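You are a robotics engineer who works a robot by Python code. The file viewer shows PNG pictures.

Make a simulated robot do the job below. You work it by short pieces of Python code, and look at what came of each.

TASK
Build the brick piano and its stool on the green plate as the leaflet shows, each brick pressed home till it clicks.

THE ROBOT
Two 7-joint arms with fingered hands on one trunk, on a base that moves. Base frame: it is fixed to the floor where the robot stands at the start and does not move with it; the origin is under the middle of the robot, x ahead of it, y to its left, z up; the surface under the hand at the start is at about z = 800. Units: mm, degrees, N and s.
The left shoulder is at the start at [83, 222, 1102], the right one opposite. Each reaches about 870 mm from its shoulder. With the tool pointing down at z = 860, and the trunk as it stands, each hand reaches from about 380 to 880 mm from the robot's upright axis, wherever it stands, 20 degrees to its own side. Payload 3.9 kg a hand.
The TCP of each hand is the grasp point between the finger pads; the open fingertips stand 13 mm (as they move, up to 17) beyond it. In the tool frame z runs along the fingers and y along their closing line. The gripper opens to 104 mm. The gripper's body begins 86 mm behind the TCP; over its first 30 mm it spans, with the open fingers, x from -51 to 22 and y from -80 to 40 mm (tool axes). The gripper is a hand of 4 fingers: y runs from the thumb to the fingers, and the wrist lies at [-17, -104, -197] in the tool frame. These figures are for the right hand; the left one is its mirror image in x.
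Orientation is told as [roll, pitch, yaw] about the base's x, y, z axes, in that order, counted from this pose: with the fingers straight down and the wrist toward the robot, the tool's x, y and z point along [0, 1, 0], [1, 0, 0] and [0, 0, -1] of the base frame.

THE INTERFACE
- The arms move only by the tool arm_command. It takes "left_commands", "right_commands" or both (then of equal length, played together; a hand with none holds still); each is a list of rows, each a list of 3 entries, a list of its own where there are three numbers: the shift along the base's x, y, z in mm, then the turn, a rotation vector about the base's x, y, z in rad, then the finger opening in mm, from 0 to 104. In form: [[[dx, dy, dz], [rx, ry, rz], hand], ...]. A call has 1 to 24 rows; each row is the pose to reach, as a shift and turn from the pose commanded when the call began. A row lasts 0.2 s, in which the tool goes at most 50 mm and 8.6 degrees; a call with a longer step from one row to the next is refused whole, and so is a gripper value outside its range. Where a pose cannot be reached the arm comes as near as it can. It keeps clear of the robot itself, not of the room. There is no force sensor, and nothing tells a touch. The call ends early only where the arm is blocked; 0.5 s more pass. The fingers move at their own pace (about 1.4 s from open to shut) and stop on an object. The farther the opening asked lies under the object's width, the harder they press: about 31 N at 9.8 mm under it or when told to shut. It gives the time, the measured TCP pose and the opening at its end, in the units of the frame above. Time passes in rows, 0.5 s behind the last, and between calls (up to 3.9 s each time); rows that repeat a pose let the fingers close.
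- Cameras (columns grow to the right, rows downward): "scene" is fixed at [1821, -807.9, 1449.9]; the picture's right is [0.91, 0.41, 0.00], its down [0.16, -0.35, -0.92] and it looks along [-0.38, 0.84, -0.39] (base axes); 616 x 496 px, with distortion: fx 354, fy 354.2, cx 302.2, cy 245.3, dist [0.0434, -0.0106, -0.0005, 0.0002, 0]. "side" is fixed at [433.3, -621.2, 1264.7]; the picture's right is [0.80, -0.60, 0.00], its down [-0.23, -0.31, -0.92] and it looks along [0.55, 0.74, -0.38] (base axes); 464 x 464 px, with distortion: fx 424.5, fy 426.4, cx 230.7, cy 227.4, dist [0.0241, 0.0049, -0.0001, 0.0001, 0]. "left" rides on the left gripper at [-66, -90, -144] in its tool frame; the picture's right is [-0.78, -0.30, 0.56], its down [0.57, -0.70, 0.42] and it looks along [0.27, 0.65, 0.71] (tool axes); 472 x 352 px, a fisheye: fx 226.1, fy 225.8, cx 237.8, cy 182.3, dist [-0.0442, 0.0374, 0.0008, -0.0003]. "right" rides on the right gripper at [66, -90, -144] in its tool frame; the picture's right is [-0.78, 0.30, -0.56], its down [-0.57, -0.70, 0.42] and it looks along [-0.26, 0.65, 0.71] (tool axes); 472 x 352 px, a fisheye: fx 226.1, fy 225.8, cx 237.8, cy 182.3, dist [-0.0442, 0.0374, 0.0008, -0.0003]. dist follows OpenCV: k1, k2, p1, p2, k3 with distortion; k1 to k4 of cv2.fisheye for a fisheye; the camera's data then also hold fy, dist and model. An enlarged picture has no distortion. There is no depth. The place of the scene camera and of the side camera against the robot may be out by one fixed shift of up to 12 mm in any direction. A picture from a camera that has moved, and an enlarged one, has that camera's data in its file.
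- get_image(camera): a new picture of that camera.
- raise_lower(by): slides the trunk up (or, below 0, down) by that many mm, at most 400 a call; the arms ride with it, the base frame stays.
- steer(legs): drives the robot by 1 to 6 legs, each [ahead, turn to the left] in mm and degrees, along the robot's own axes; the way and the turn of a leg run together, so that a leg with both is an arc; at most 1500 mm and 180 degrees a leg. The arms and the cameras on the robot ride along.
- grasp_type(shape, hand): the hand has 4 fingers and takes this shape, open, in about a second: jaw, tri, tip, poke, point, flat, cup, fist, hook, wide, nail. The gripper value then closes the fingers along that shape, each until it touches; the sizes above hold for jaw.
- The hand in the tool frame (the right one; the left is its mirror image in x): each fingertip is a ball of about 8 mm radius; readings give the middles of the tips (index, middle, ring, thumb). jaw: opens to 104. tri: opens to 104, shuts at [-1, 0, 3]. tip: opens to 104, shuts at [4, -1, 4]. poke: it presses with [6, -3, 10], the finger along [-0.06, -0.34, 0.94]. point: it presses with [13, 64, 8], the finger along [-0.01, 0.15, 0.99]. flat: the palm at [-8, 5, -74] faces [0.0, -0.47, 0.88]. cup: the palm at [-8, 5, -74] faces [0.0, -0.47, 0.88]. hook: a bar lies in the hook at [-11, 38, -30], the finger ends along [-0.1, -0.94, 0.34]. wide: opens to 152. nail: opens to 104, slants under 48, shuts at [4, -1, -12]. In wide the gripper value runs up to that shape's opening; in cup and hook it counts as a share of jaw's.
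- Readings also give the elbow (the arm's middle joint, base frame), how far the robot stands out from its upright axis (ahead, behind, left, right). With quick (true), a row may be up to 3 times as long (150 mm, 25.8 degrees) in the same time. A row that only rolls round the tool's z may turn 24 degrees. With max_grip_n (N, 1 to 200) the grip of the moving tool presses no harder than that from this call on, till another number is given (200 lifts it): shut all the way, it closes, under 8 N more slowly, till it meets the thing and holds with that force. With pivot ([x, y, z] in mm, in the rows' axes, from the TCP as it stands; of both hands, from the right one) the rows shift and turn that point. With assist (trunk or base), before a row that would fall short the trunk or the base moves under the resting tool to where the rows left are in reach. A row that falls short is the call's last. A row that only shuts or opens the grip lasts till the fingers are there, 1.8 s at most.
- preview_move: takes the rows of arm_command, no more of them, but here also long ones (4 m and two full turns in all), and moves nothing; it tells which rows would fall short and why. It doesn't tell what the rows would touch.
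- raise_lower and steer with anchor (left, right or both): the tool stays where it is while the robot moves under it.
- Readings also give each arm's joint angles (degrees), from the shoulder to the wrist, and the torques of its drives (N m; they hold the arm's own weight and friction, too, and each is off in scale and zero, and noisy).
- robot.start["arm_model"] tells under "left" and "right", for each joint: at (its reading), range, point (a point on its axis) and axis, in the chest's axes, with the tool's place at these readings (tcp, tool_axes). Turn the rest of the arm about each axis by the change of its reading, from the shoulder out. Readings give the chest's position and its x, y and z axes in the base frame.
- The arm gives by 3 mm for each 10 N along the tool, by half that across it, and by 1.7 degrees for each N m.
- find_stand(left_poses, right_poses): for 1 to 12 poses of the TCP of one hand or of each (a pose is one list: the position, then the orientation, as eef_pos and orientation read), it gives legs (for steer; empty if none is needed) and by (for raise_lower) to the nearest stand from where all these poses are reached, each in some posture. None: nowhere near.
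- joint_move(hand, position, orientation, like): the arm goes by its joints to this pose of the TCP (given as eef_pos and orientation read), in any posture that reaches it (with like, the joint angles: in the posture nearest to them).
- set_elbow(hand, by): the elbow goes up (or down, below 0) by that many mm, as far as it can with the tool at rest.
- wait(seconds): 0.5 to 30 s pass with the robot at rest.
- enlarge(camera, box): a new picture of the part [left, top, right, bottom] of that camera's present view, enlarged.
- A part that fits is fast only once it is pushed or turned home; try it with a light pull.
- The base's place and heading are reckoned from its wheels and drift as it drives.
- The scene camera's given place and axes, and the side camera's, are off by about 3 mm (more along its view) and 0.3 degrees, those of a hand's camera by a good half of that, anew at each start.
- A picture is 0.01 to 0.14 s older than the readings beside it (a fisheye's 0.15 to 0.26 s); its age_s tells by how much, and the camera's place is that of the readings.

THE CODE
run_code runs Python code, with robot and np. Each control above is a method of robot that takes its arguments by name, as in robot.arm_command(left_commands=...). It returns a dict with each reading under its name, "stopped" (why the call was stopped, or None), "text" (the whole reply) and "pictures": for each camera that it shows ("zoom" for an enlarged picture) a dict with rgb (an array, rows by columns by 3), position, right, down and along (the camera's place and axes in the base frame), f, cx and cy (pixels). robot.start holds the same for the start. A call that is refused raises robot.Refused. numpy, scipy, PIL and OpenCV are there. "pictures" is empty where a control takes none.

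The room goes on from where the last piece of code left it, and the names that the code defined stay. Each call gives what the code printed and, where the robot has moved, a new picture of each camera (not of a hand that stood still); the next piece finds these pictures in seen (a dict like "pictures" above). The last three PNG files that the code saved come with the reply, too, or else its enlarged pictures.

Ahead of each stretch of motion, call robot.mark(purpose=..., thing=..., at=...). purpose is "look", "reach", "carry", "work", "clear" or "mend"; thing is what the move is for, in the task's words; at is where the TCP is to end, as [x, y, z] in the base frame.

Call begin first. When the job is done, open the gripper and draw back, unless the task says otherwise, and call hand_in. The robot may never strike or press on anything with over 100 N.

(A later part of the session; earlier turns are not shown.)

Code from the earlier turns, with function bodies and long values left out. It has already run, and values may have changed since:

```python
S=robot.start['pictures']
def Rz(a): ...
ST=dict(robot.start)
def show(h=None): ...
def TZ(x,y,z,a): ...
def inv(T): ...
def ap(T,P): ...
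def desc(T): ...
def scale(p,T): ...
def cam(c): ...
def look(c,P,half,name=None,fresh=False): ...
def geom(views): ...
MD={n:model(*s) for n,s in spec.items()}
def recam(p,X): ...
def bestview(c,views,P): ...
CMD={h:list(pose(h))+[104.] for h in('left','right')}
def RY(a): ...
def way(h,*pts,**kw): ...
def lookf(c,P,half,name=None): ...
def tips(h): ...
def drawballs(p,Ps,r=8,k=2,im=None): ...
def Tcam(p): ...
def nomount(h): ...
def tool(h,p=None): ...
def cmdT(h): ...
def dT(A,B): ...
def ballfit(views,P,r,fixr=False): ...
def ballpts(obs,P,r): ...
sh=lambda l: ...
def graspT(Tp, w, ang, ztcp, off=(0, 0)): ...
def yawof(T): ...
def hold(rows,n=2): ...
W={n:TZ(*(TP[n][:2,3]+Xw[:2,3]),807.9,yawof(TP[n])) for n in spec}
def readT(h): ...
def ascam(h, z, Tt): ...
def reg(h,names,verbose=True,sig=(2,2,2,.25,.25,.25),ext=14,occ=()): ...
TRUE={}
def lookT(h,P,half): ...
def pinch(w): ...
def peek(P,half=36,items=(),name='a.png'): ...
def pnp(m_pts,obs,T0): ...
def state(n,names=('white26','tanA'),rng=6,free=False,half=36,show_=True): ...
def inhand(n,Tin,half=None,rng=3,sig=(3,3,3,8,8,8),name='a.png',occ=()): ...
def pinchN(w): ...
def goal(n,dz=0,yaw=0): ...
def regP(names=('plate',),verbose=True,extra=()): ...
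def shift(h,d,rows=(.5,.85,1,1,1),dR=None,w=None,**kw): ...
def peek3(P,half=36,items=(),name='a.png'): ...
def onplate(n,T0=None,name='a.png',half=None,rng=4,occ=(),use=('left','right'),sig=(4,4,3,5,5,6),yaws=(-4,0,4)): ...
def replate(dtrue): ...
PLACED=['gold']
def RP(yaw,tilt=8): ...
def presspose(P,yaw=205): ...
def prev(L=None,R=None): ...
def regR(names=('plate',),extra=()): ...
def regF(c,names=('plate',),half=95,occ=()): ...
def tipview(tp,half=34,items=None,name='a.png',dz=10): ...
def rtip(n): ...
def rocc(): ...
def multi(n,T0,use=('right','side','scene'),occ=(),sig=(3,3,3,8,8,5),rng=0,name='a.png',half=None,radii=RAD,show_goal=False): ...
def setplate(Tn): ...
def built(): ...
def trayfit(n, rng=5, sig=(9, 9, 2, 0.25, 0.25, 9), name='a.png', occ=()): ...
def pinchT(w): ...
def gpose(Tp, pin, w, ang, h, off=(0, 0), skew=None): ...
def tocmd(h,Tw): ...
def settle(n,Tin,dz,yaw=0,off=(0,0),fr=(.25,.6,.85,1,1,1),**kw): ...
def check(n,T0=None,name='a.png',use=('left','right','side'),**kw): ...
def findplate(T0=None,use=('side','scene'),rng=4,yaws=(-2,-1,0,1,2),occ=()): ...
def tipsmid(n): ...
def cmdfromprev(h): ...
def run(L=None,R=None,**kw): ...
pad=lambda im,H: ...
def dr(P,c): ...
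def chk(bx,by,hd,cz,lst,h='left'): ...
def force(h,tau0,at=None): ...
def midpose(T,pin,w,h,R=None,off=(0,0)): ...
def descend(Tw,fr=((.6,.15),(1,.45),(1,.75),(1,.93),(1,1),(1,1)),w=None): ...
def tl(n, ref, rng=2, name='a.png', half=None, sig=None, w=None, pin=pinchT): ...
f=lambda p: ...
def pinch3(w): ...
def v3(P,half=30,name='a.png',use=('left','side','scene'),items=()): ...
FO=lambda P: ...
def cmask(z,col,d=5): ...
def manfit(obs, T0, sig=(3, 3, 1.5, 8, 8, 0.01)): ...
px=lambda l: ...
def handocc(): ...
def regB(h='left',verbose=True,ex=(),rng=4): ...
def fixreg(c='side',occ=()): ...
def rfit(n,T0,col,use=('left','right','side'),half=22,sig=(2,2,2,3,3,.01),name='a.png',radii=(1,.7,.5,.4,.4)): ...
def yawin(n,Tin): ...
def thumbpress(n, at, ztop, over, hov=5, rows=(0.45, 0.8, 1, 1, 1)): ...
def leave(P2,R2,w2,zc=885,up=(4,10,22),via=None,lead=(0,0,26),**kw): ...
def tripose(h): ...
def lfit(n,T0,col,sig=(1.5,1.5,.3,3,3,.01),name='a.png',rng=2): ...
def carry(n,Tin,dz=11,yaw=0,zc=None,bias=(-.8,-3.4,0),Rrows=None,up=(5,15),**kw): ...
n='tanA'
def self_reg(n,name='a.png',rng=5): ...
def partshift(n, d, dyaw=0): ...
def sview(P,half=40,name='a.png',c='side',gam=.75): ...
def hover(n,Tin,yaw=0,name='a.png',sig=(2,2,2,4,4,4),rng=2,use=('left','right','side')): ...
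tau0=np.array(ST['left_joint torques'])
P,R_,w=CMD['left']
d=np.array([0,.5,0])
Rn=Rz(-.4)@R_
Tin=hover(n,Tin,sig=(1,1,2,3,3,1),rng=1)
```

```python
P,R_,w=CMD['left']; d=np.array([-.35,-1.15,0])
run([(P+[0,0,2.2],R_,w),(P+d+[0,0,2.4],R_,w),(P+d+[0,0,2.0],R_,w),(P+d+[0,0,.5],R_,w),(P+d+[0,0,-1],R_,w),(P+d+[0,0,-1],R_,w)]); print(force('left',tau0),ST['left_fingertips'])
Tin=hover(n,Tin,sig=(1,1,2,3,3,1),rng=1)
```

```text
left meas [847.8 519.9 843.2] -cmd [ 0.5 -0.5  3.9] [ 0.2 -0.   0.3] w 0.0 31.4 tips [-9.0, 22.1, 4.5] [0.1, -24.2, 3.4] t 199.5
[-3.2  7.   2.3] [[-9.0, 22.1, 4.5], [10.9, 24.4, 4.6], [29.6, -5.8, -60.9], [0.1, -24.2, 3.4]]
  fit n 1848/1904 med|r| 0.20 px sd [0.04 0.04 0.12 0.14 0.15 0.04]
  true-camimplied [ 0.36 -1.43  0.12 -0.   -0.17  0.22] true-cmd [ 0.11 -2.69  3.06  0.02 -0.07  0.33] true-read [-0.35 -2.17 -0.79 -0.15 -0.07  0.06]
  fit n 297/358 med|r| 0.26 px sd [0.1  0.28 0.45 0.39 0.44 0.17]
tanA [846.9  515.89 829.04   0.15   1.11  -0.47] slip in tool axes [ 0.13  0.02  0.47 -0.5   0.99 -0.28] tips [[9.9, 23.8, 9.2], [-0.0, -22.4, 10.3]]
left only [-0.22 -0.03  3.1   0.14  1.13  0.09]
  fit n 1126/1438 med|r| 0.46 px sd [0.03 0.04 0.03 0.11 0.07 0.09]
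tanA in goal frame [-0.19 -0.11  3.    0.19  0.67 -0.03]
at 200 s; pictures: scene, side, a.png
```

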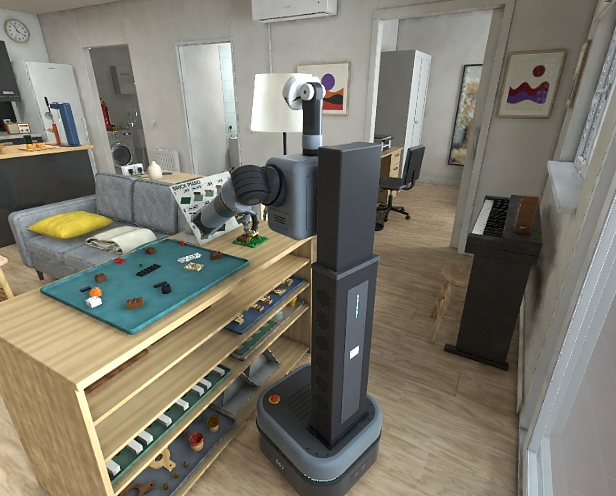

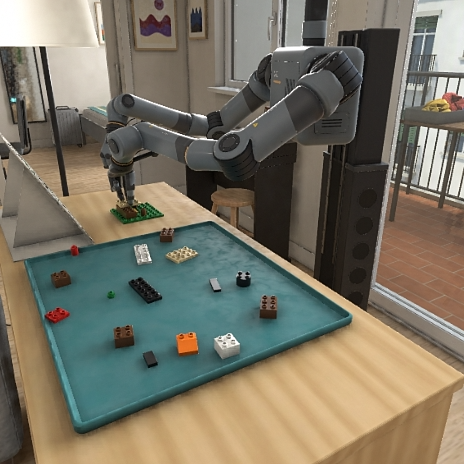

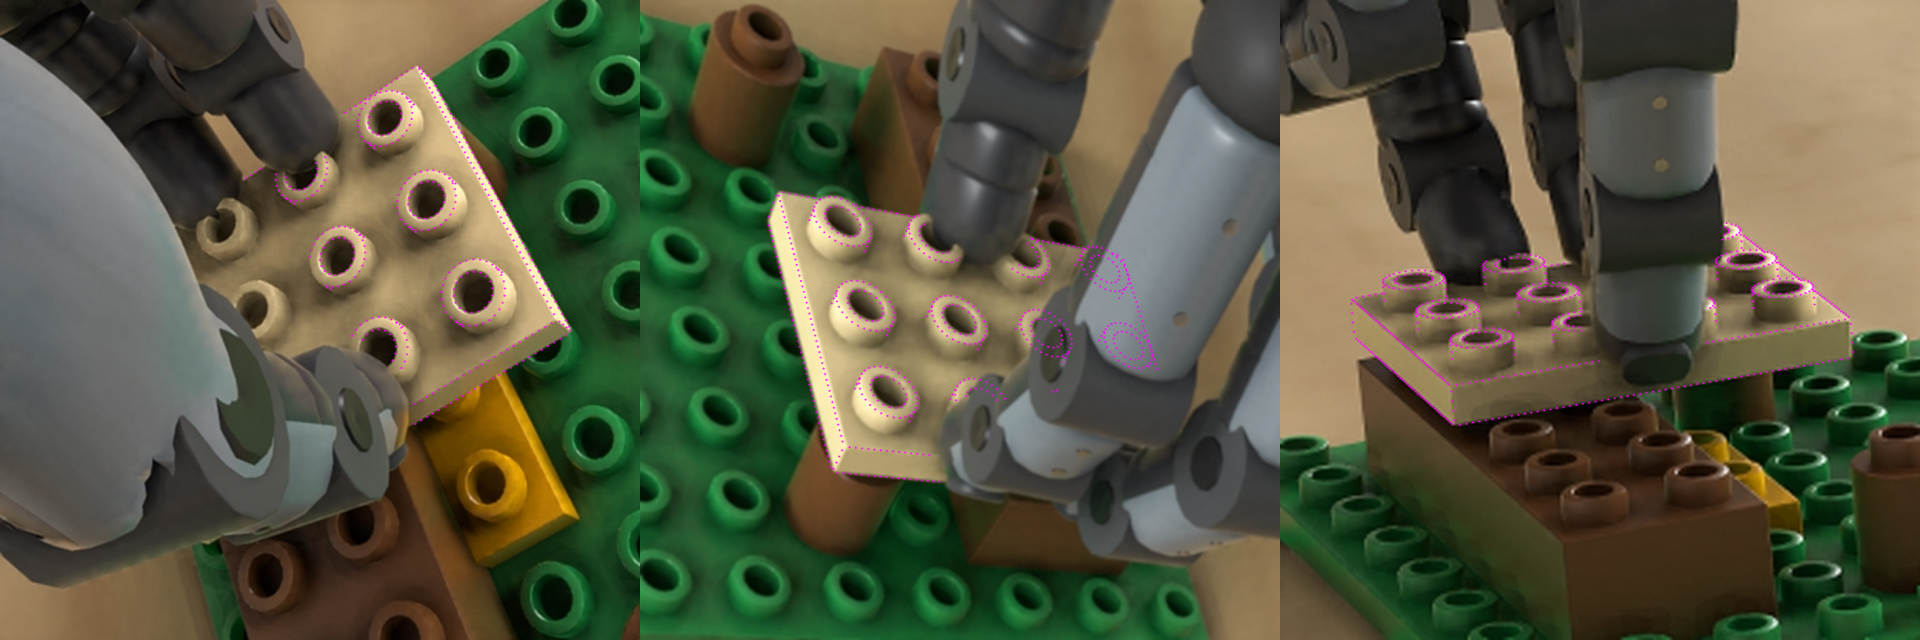

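```python
def regroup(n,at,zc,unload,wopen,lift=None,wpress=0.):
    # open, rise, shut the fingers and bring the TCP over 'at' (goal frame) with the TCP zc over the part's seat
    P,R_,w=CMD['left']; Tt=TRUE['left']; d=ap(goal(n),[at[0],at[1],zc])-Tt[:3,3]+[0,0,unload]; z=d[2]; print('d',d.round(1))
    s=lambda f,zz:P+[d[0]*f,d[1]*f,zz]
    return [(s(0,unload*.7),R_,w),(s(0,unload),R_,wopen*.8),(s(0,unload),R_,wopen),(s(0,unload+3),R_,wopen),(s(0,z-2),R_,wopen),(s(.3,z+2),R_,wopen*.5),(s(.8,z+2),R_,wpress),(s(1,z+1),R_,wpress),(s(1,z),R_,wpress),(s(1,z),R_,wpress)]
L=regroup(n,(-8.5,2.5),3+10.4+9.3+3+3,3.2,52.); run(L,max_grip_n=10); print(ST['left_fingertips'])
T=check(n,goal(n,3),sig=(1,1,2,3,3,1)); print(ap(inv(goal(n))@TRUE['left'],np.array(ST['left_fingertips'])[[0,1,3]]).round(1).tolist())
```

```text
d [-8.8  0.8 15.4]
left meas [838.4 521.2 855.4] -cmd [-0.1  0.   0.6] [-0.1 -0.1  0.2] w 0.0 11.8 tips [-8.6, 14.7, 4.1] [0.0, -16.9, 2.7] t 202.4
[[-8.6, 14.7, 4.1], [11.1, 8.6, 4.7], [30.6, -7.0, -54.5], [0.0, -16.9, 2.7]]
  fit n 1895/1957 med|r| 0.19 px sd [0.04 0.03 0.12 0.14 0.15 0.03]
  true-camimplied [-0.21 -3.02 -1.6   0.05 -0.18  0.16] true-cmd [-0.97 -1.93 -0.72 -0.1  -0.15  0.33] true-read [-0.84 -1.96 -1.34  0.04 -0.06  0.15]
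  fit n 1312/1738 med|r| 0.47 px sd [0.03 0.03 0.03 0.1  0.08 0.07]
tanA in goal frame [-0.03 -0.16  3.09  0.63  1.08  0.05]
  tips in goal frame [[-0.6, 17.7, 24.2], [-9.7, -13.7, 25.7]]
[[-0.6, 17.7, 24.2], [-20.3, 11.9, 22.7], [-9.7, -13.7, 25.7]]
at 203 s; pictures: scene, left, side, a.png
```

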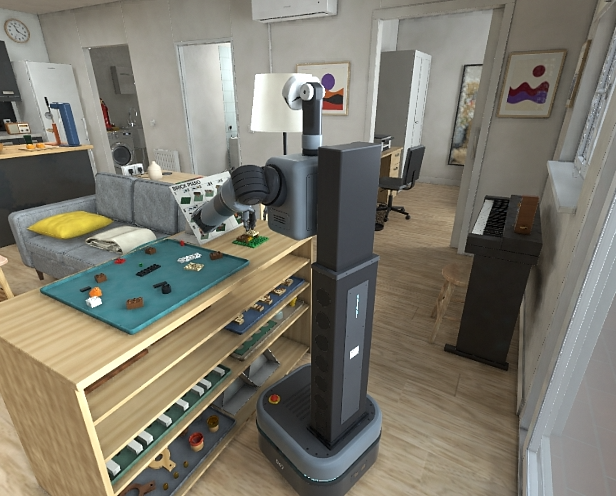

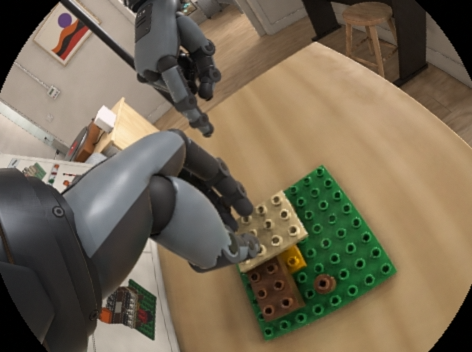

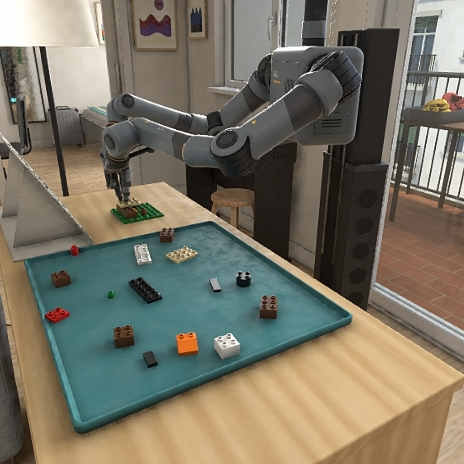

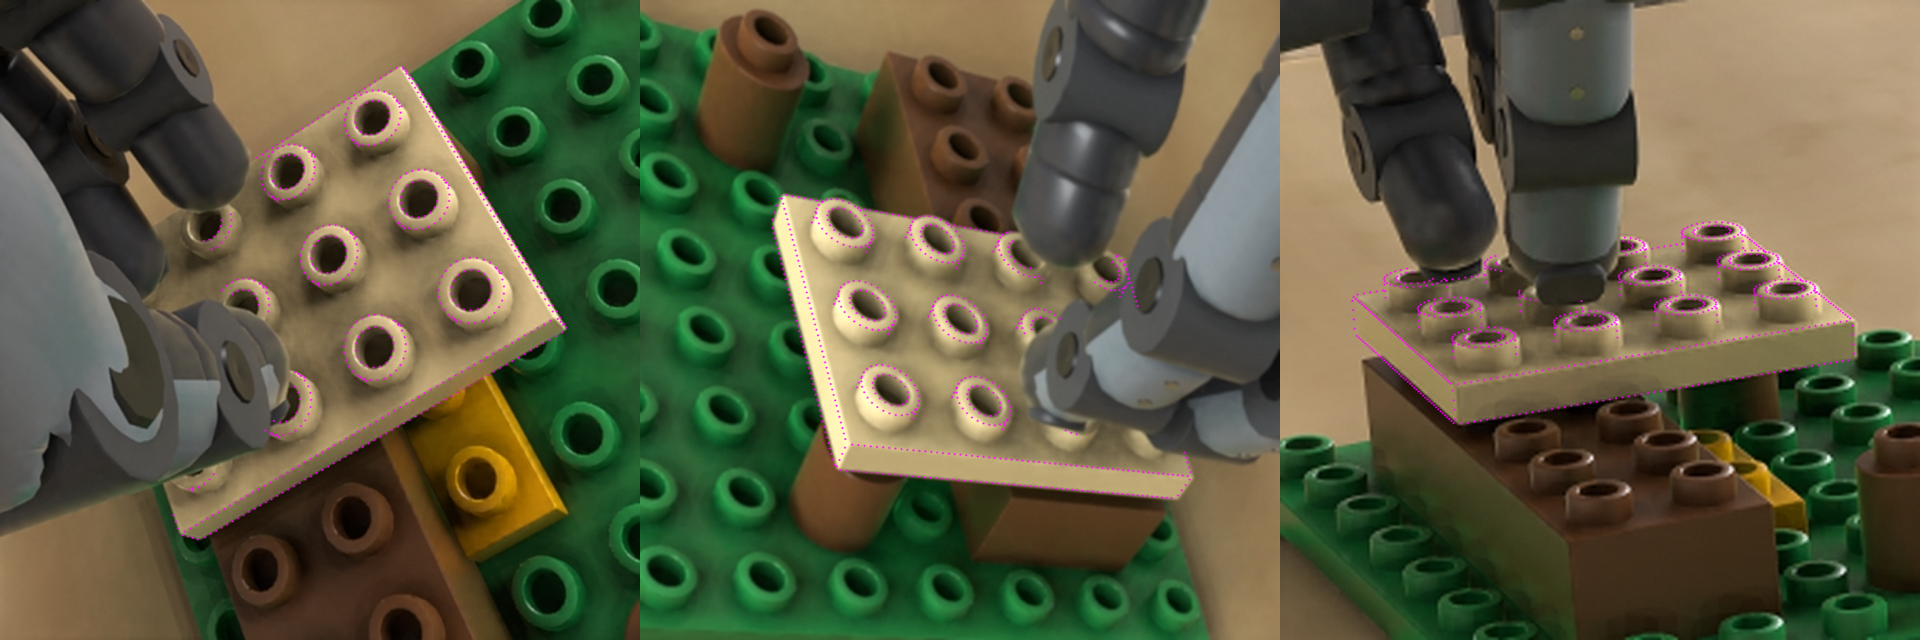

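```python
P,R_,w=CMD['left']; d=np.array([.6,-.6,0]); run([(P+d,R_,0.)]*2); print(ST['left_fingertips']); tau0=np.array(ST['left_joint torques'])
if ST['left_width']<5:
    run([(P+d+[0,0,-z],R_,0.) for z in(3,7,11,15,19,22,22,22)]); print(force('left',tau0),ST['left_fingertips'])
T=check(n,goal(n,1),sig=(1,1,3,3,3,1),rng=0); print(ap(inv(goal(n))@TRUE['left'],np.array(ST['left_fingertips'])[[0,1,3]]).round(1).tolist())
```

```text
left meas [839.2 521.2 854.2] -cmd [ 0.1  0.6 -0.6] [-0.1 -0.1  0.2] w 0.0 0.2 tips [-6.1, 4.6, 4.1] [-0.5, -5.0, 2.0] t 203.5
[[-6.1, 4.6, 4.1], [11.3, 2.2, 3.2], [30.4, -6.7, -57.4], [-0.5, -5.0, 2.0]]
left meas [839.  522.8 845. ] -cmd [-0.1  2.2 12.2] [ 0.4  0.7 -0.1] w 0.0 0.2 tips [-7.5, 3.4, 3.3] [-0.4, -6.5, 1.8] t 205.4
[-2.7  1.6 19.1] [[-7.5, 3.4, 3.3], [10.6, -1.5, 1.0], [29.9, -5.0, -64.2], [-0.4, -6.5, 1.8]]
  fit n 1880/1941 med|r| 0.19 px sd [0.04 0.04 0.12 0.14 0.14 0.04]
  true-camimplied [-0.57 -2.42 -1.05 -0.01 -0.15  0.21] true-cmd [-0.27 -0.1  12.85  0.47  0.61  0.16] true-read [-0.14 -2.32  0.63  0.08 -0.08  0.3 ]
  fit n 1238/1713 med|r| 0.48 px sd [0.03 0.03 0.03 0.11 0.09 0.07]
tanA in goal frame [-0.02 -0.02  0.38  0.27 -0.41  0.1 ]
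  tips in goal frame [[-0.6, 7.7, 16.6], [-8.0, -2.0, 17.9]]
[[-0.6, 7.7, 16.6], [-18.9, 3.2, 18.3], [-8.0, -2.0, 17.9]]
at 205 s; pictures: scene, left, side, a.png
```

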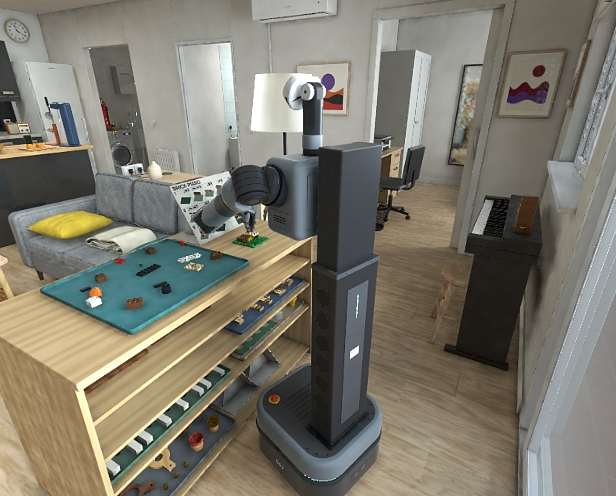

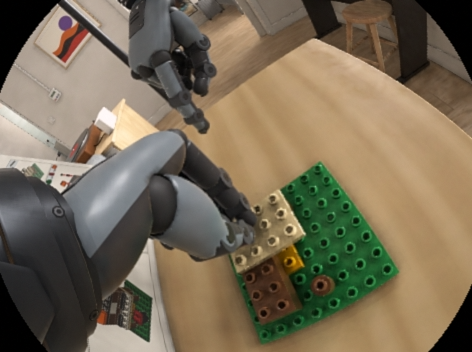

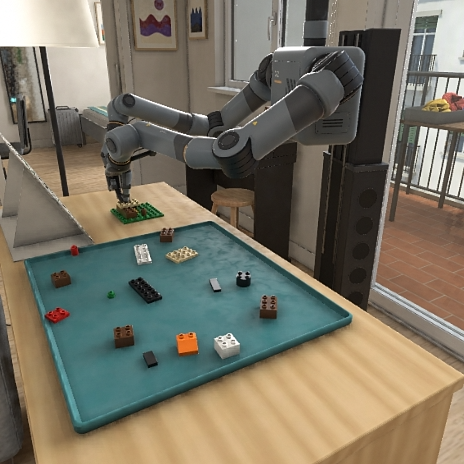

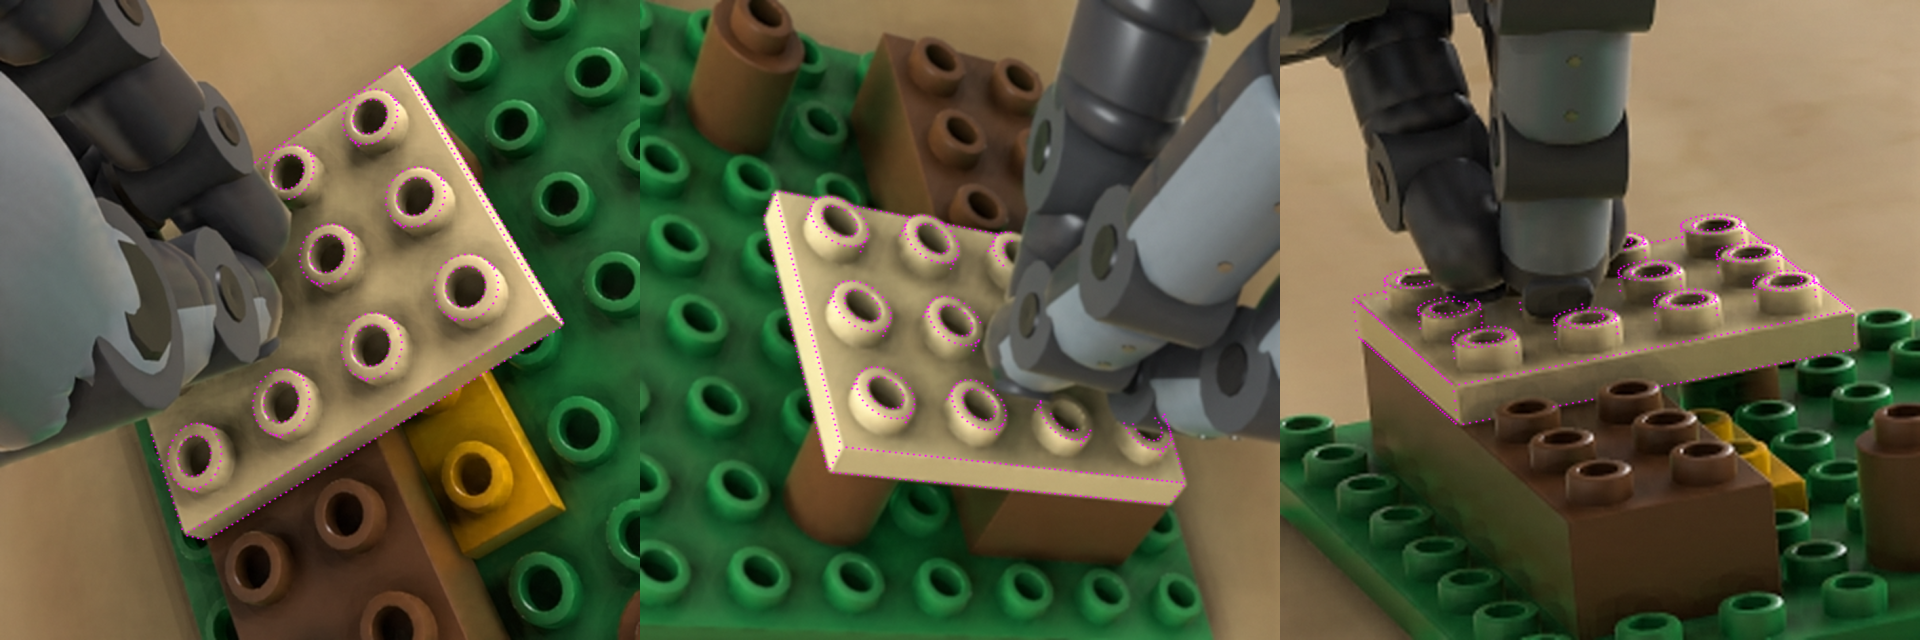

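```python
P,R_,w=CMD['left']; run([(P+[0,-.3,-z],R_,0.) for z in(3,6,6,6)]); print(force('left',tau0),ST['left_fingertips'])
for c in('side','scene'): S[c]=cam(c)
zs=findplate(rng=2,yaws=(-1,0,1),occ=[(MD[n],goal(n)),(handocc(),readT('left'))])
T=check(n,goal(n,0),sig=(1,1,3,3,3,1),rng=0,show_goal=True); 
def corners(n,T): 
    a,b=MD[n]['nx']*8,MD[n]['ny']*8; return {k:round(float(ap(inv(goal(n))@T,[sx*a,sy*b,0])[2]),2) for k,sx,sy in(('front-right',1,1),('front-left',1,-1),('back-right',-1,1),('back-left',-1,-1))}
print(corners(n,T))
T=multi(n,goal(n),use=('left','right'),occ=built(),sig=(1,1,3,3,3,1),name=None); print(corners(n,T))
for k in('b26','leg1'): multi(k,goal(k),use=('left','right'),occ=[(MD[j],W[j]) for j in ['plate']+PLACED if j!=k]+[(MD[n],goal(n))],sig=(1,1,2,.3,.3,.3),name=None)
```

```text
left meas [839.  522.7 844.5] -cmd [-0.1  2.4 17.7] [ 0.5  0.9 -0. ] w 0.0 0.2 tips [-7.5, 3.4, 3.3] [-0.4, -6.5, 1.8] t 206.2
[-1.8 -0.5 28.6] [[-7.5, 3.4, 3.3], [10.6, -1.5, 1.0], [29.9, -5.0, -64.2], [-0.4, -6.5, 1.8]]
  fit n 5330/5545 med|r| 0.57 px sd [0.03 0.04 0.01 0.01 0.01 0.04]
plate [863.09 490.7  800.35   0.01  -0.01  -0.55] moved [ 0.2  -1.06  0.01  0.   -0.    0.02]
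  fit n 1888/1965 med|r| 0.19 px sd [0.04 0.04 0.12 0.14 0.14 0.04]
  true-camimplied [ 0.33 -4.02 -1.9   0.03 -0.17  0.18] true-cmd [ 0.   -1.13 17.99  0.54  0.83  0.14] true-read [ 0.13 -3.55  0.27  0.04 -0.06  0.17]
  fit n 1405/1683 med|r| 0.52 px sd [0.03 0.03 0.03 0.1  0.07 0.07]
tanA in goal frame [ 0.03 -0.13  0.    0.26 -0.02  0.12]
  tips in goal frame [[-0.6, 7.5, 15.7], [-7.9, -2.3, 17.1]]
{'front-right': 0.12, 'front-left': -0.1, 'back-right': 0.1, 'back-left': -0.12}
  fit n 904/1102 med|r| 0.44 px sd [0.03 0.04 0.04 0.15 0.13 0.07]
tanA in goal frame [-0.05 -0.12 -0.02  0.2   0.05  0.14]
{'front-right': 0.04, 'front-left': -0.13, 'back-right': 0.09, 'back-left': -0.07}
  fit n 627/685 med|r| 0.33 px sd [0.1  0.06 0.09 0.13 0.23 0.11]
b26 in goal frame [-0.2  -0.07 -0.19  0.    0.09 -0.04]
  fit n 251/259 med|r| 0.58 px sd [0.05 0.05 0.08 0.16 0.17 0.3 ]
leg1 in goal frame [-0.25 -0.21 -0.09  0.05  0.16  0.  ]
at 206 s; pictures: scene, side, a.png
```

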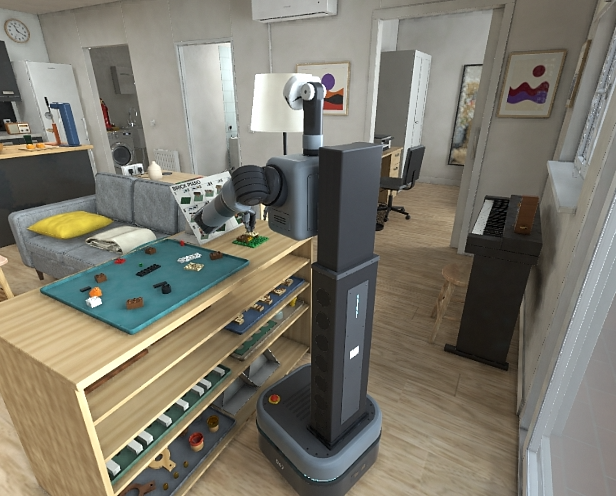

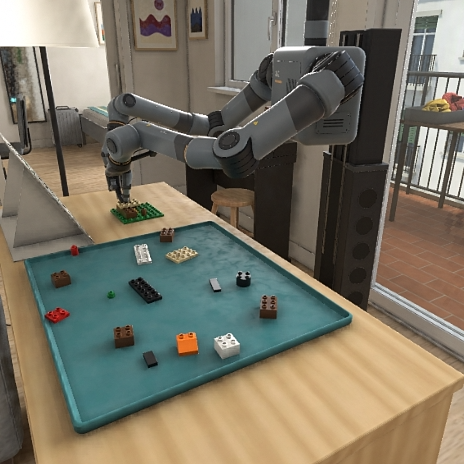

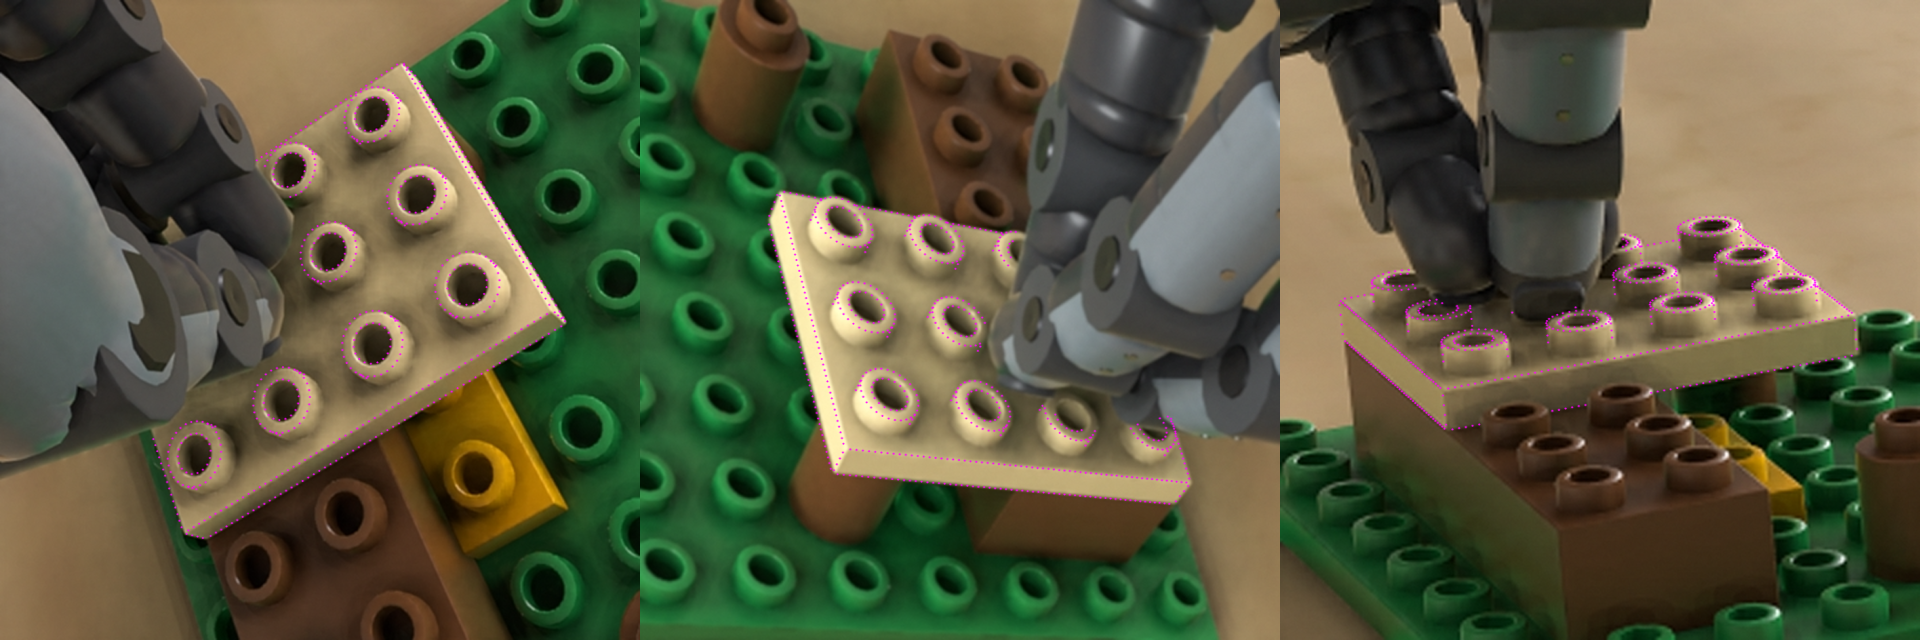

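```python
PLACED.append(n); W[n]=goal(n); n='tanB'; print(desc(W[n]))
R2=RY(yawof(W[n])+180); P2=ap(W[n],[0,-8,0])+[0,0,10+20]-R2@[0,-0.5,2.8]-[0.3,-0.8,0]
robot.mark(purpose='reach',thing='second tan 3x4 plate',at=(P2-[0,0,20]).round().tolist())
L=hold(leave(P2,R2,72.,zc=880,up=(7,15,22,32)),2); print(len(L)); assert prev(L); run(L,max_grip_n=10); show('left'); print(ST['left_fingertips'])
Tt=self_reg(n)
```

```text
[839.45 136.69 807.9    0.     0.    11.73]
23
every row is in reach
left meas [839.9 128.3 840. ] -cmd [-0.4 -1.3 -0.7] [ 0.4 -0.1 -0.3] w 72.0 71.4 tips [-10.9, 43.4, 3.8] [-0.2, -44.6, 3.3] t 211.0
left [839.9, 128.3, 840.0] [-0.4, 0.2, -168.6] w 71.4 q [-2.8, 46.7, -30.8, 128.7, 1.4, -87.1, 76.2] elb [1145.8, -148.8, 986.3]
t 211.0 base [1363.2, 226.1, 160.8] chest [1364.3, 224.7, 1198.0] out [670.0, 235.0, 501.0, 440.0]
[[-10.9, 43.4, 3.8], [10.8, 44.6, 3.4], [29.3, -6.9, -54.3], [-0.2, -44.6, 3.3]]
  fit n 577/681 med|r| 0.29 px sd [0.12 0.1  0.23 0.17 0.17 0.08]
  true-camimplied [ 0.02 -0.34 -1.34  0.17 -0.1   0.13] true-cmd [-0.94 -1.63 -1.81  0.4  -0.13 -0.11] true-read [-0.55 -0.38 -1.11 -0.03 -0.02  0.22]
tips in part frame [[-45.2, 2.4, 27.1], [-46.5, -19.3, 27.4], [42.7, -8.4, 27.9]]
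at 211 s; pictures: scene, left, side, a.png
```

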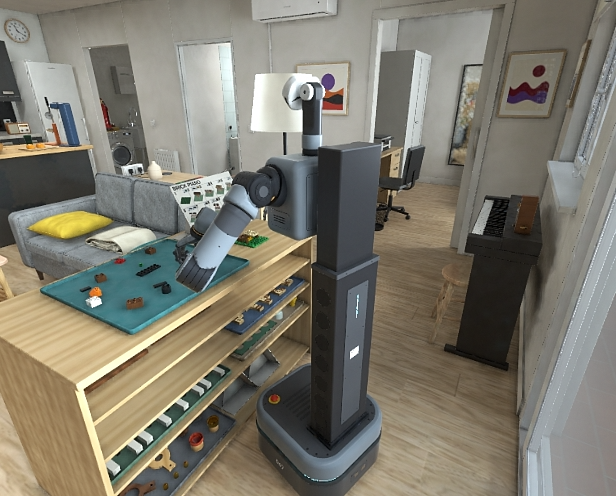

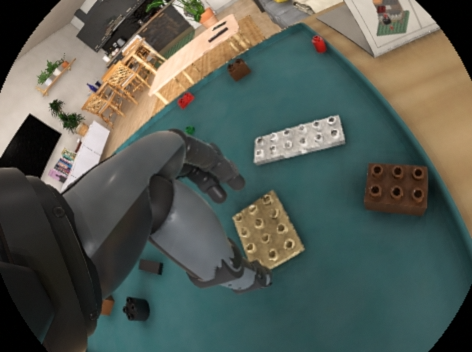

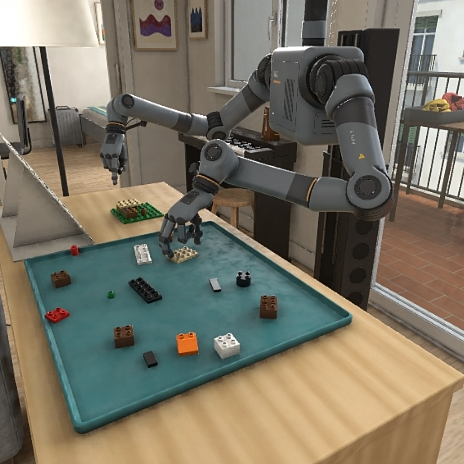

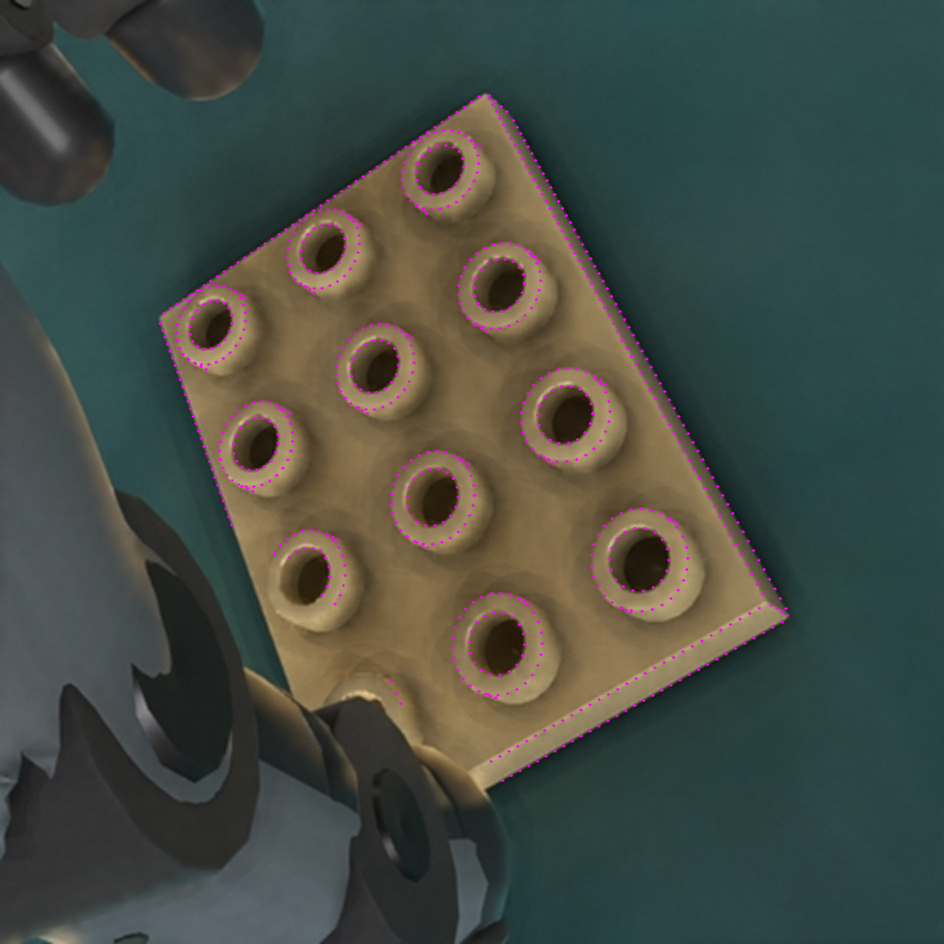

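```python
L=descend(partshift(n,[0.4,0.0,-19.3],.1),fr=((.8,.25),(1,.6),(1,.88),(1,1),(1,1),(1,1))); run(L)
Tt=self_reg(n,name=None,rng=3); z=sview(W[n][:3,3]+[0,0,8],52)
```

```text
step [  0.4   0.1 -19.3]
left meas [839.8 129.  821.6] -cmd [-0.9 -0.6  0.2] [ 0.3 -0.   0.1] w 72.0 71.5 tips [-10.9, 43.4, 3.8] [-0.2, -44.6, 3.3] t 212.3
  fit n 572/665 med|r| 0.30 px sd [0.13 0.11 0.22 0.16 0.16 0.08]
  true-camimplied [-1.09  1.02 -0.93  0.13 -0.03  0.08] true-cmd [-0.46 -0.71 -1.27  0.34 -0.14  0.29] true-read [ 0.43 -0.08 -1.47  0.03 -0.1   0.22]
tips in part frame [[-44.3, 2.9, 8.3], [-45.3, -18.8, 8.6], [43.8, -7.2, 9.1]]
at 212 s; pictures: scene, left, side, a.png
```

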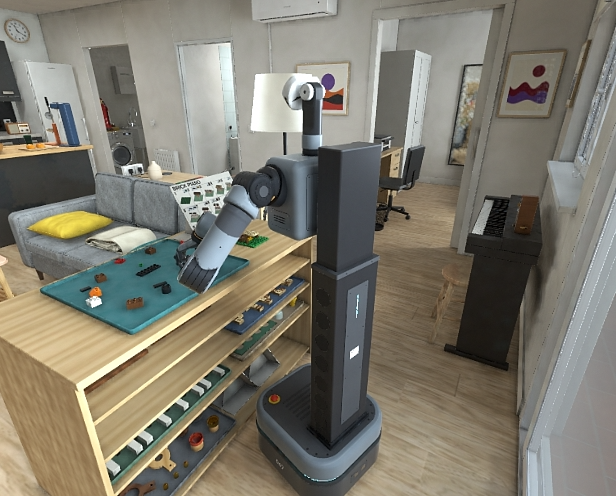

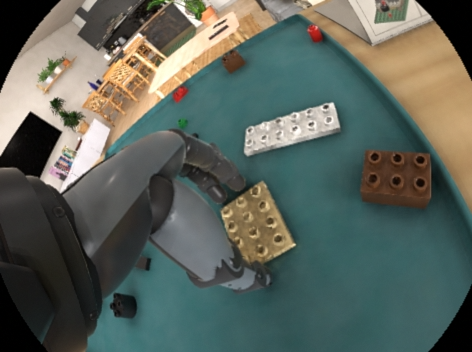

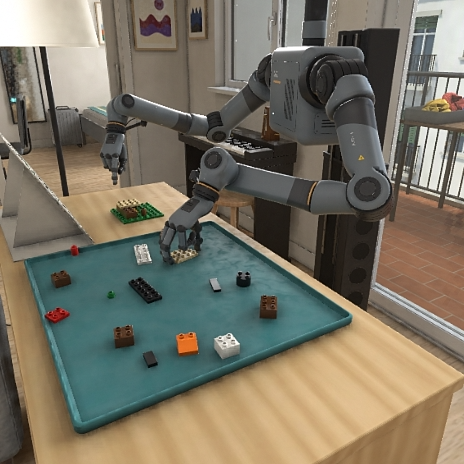

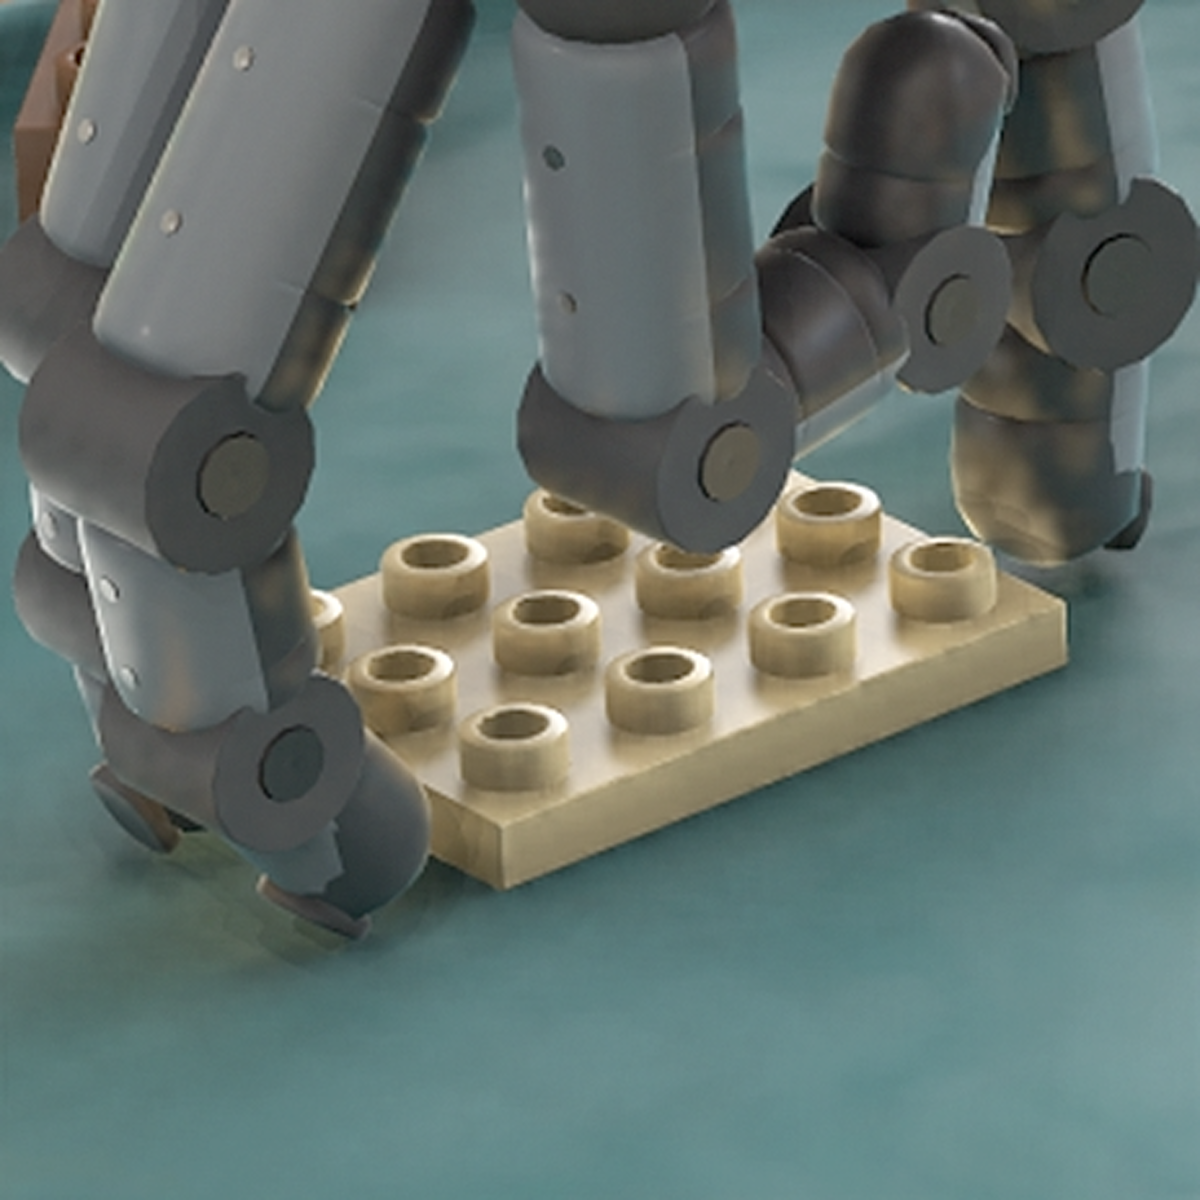

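```python
L=descend(partshift(n,[-.2,-.6,0.2]),fr=((1,1),),w=0.); run(L*7,max_grip_n=4); print(ST['left_fingertips'])
oc=[(handocc(),readT('left'))]; reg('left',['white26'],occ=oc,sig=(6,6,3,.25,.25,.25))
Tin=inhand(n,inv(TRUE['left'])@W[n],name=None)
if ST['left_width']<52:
    robot.mark(purpose='carry',thing='second tan 3x4 plate',at=goal(n,14)[:3,3].round().tolist())
    shift('left',[0,0,14],rows=(.15,.4,.7,1,1)); print(ST['left_fingertips'])
    oc=[(handocc(),readT('left'))]; reg('left',['white26'],occ=oc,sig=(6,6,3,.25,.25,.25))
    Tin=inhand(n,Tin,name='b.png')
z=sview(W[n][:3,3]+[0,0,16],52)
```

```text
step [-0.1 -0.6  0.2]
left meas [839.9 130.5 822.6] -cmd [-0.7  1.5  1. ] [ 0.3 -0.   0.1] w 0.0 45.4 tips [-9.1, 28.6, 4.4] [0.7, -32.1, 3.2] t 214.3
[[-9.1, 28.6, 4.4], [11.2, 31.2, 4.3], [30.4, -5.4, -60.5], [0.7, -32.1, 3.2]]
  fit n 757/810 med|r| 0.33 px sd [0.2  0.04 0.19 0.14 0.18 0.13]
  true-camimplied [ 0.47 -1.21 -2.22  0.1  -0.19  0.01] true-cmd [-0.85 -0.73 -0.61  0.38 -0.18  0.12] true-read [-0.14 -2.22 -1.61  0.06 -0.15  0.05]
  fit n 457/520 med|r| 0.27 px sd [0.17 0.13 0.29 0.3  0.28 0.1 ]
tanB [839.92 135.99 807.52  -0.34   0.05  11.68] slip in tool axes [ 0.78 -0.32  0.37 -0.05  0.34  0.05] tips [[-30.4, 1.4, 9.0], [30.4, -8.1, 10.4]]
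left meas [841.2 129.3 835. ] -cmd [ 0.6  0.3 -0.6] [ 0.3 -0.1  0.1] w 0.0 45.7 tips [-9.4, 27.9, 3.6] [0.7, -32.1, 3.2] t 215.4
[[-9.4, 27.9, 3.6], [11.2, 31.2, 4.3], [30.4, -5.4, -60.5], [0.7, -32.1, 3.2]]
  fit n 767/816 med|r| 0.33 px sd [0.19 0.04 0.2  0.14 0.18 0.12]
  true-camimplied [-0.33 -0.06 -4.32  0.12 -0.09 -0.01] true-cmd [-0.29 -1.33 -3.95  0.37 -0.31  0.09] true-read [-0.88 -1.63 -3.35  0.03 -0.18  0.02]
  fit n 455/518 med|r| 0.22 px sd [0.17 0.12 0.29 0.3  0.28 0.1 ]
tanB [841.26 135.41 817.93  -1.37  -0.24  11.63] slip in tool axes [ 0.12 -0.73  0.24  0.16  0.99  0.02] tips [[-30.4, 1.6, 10.1], [29.7, -8.2, 10.4]]
at 215 s; pictures: scene, left, side, b.png, a.png
```

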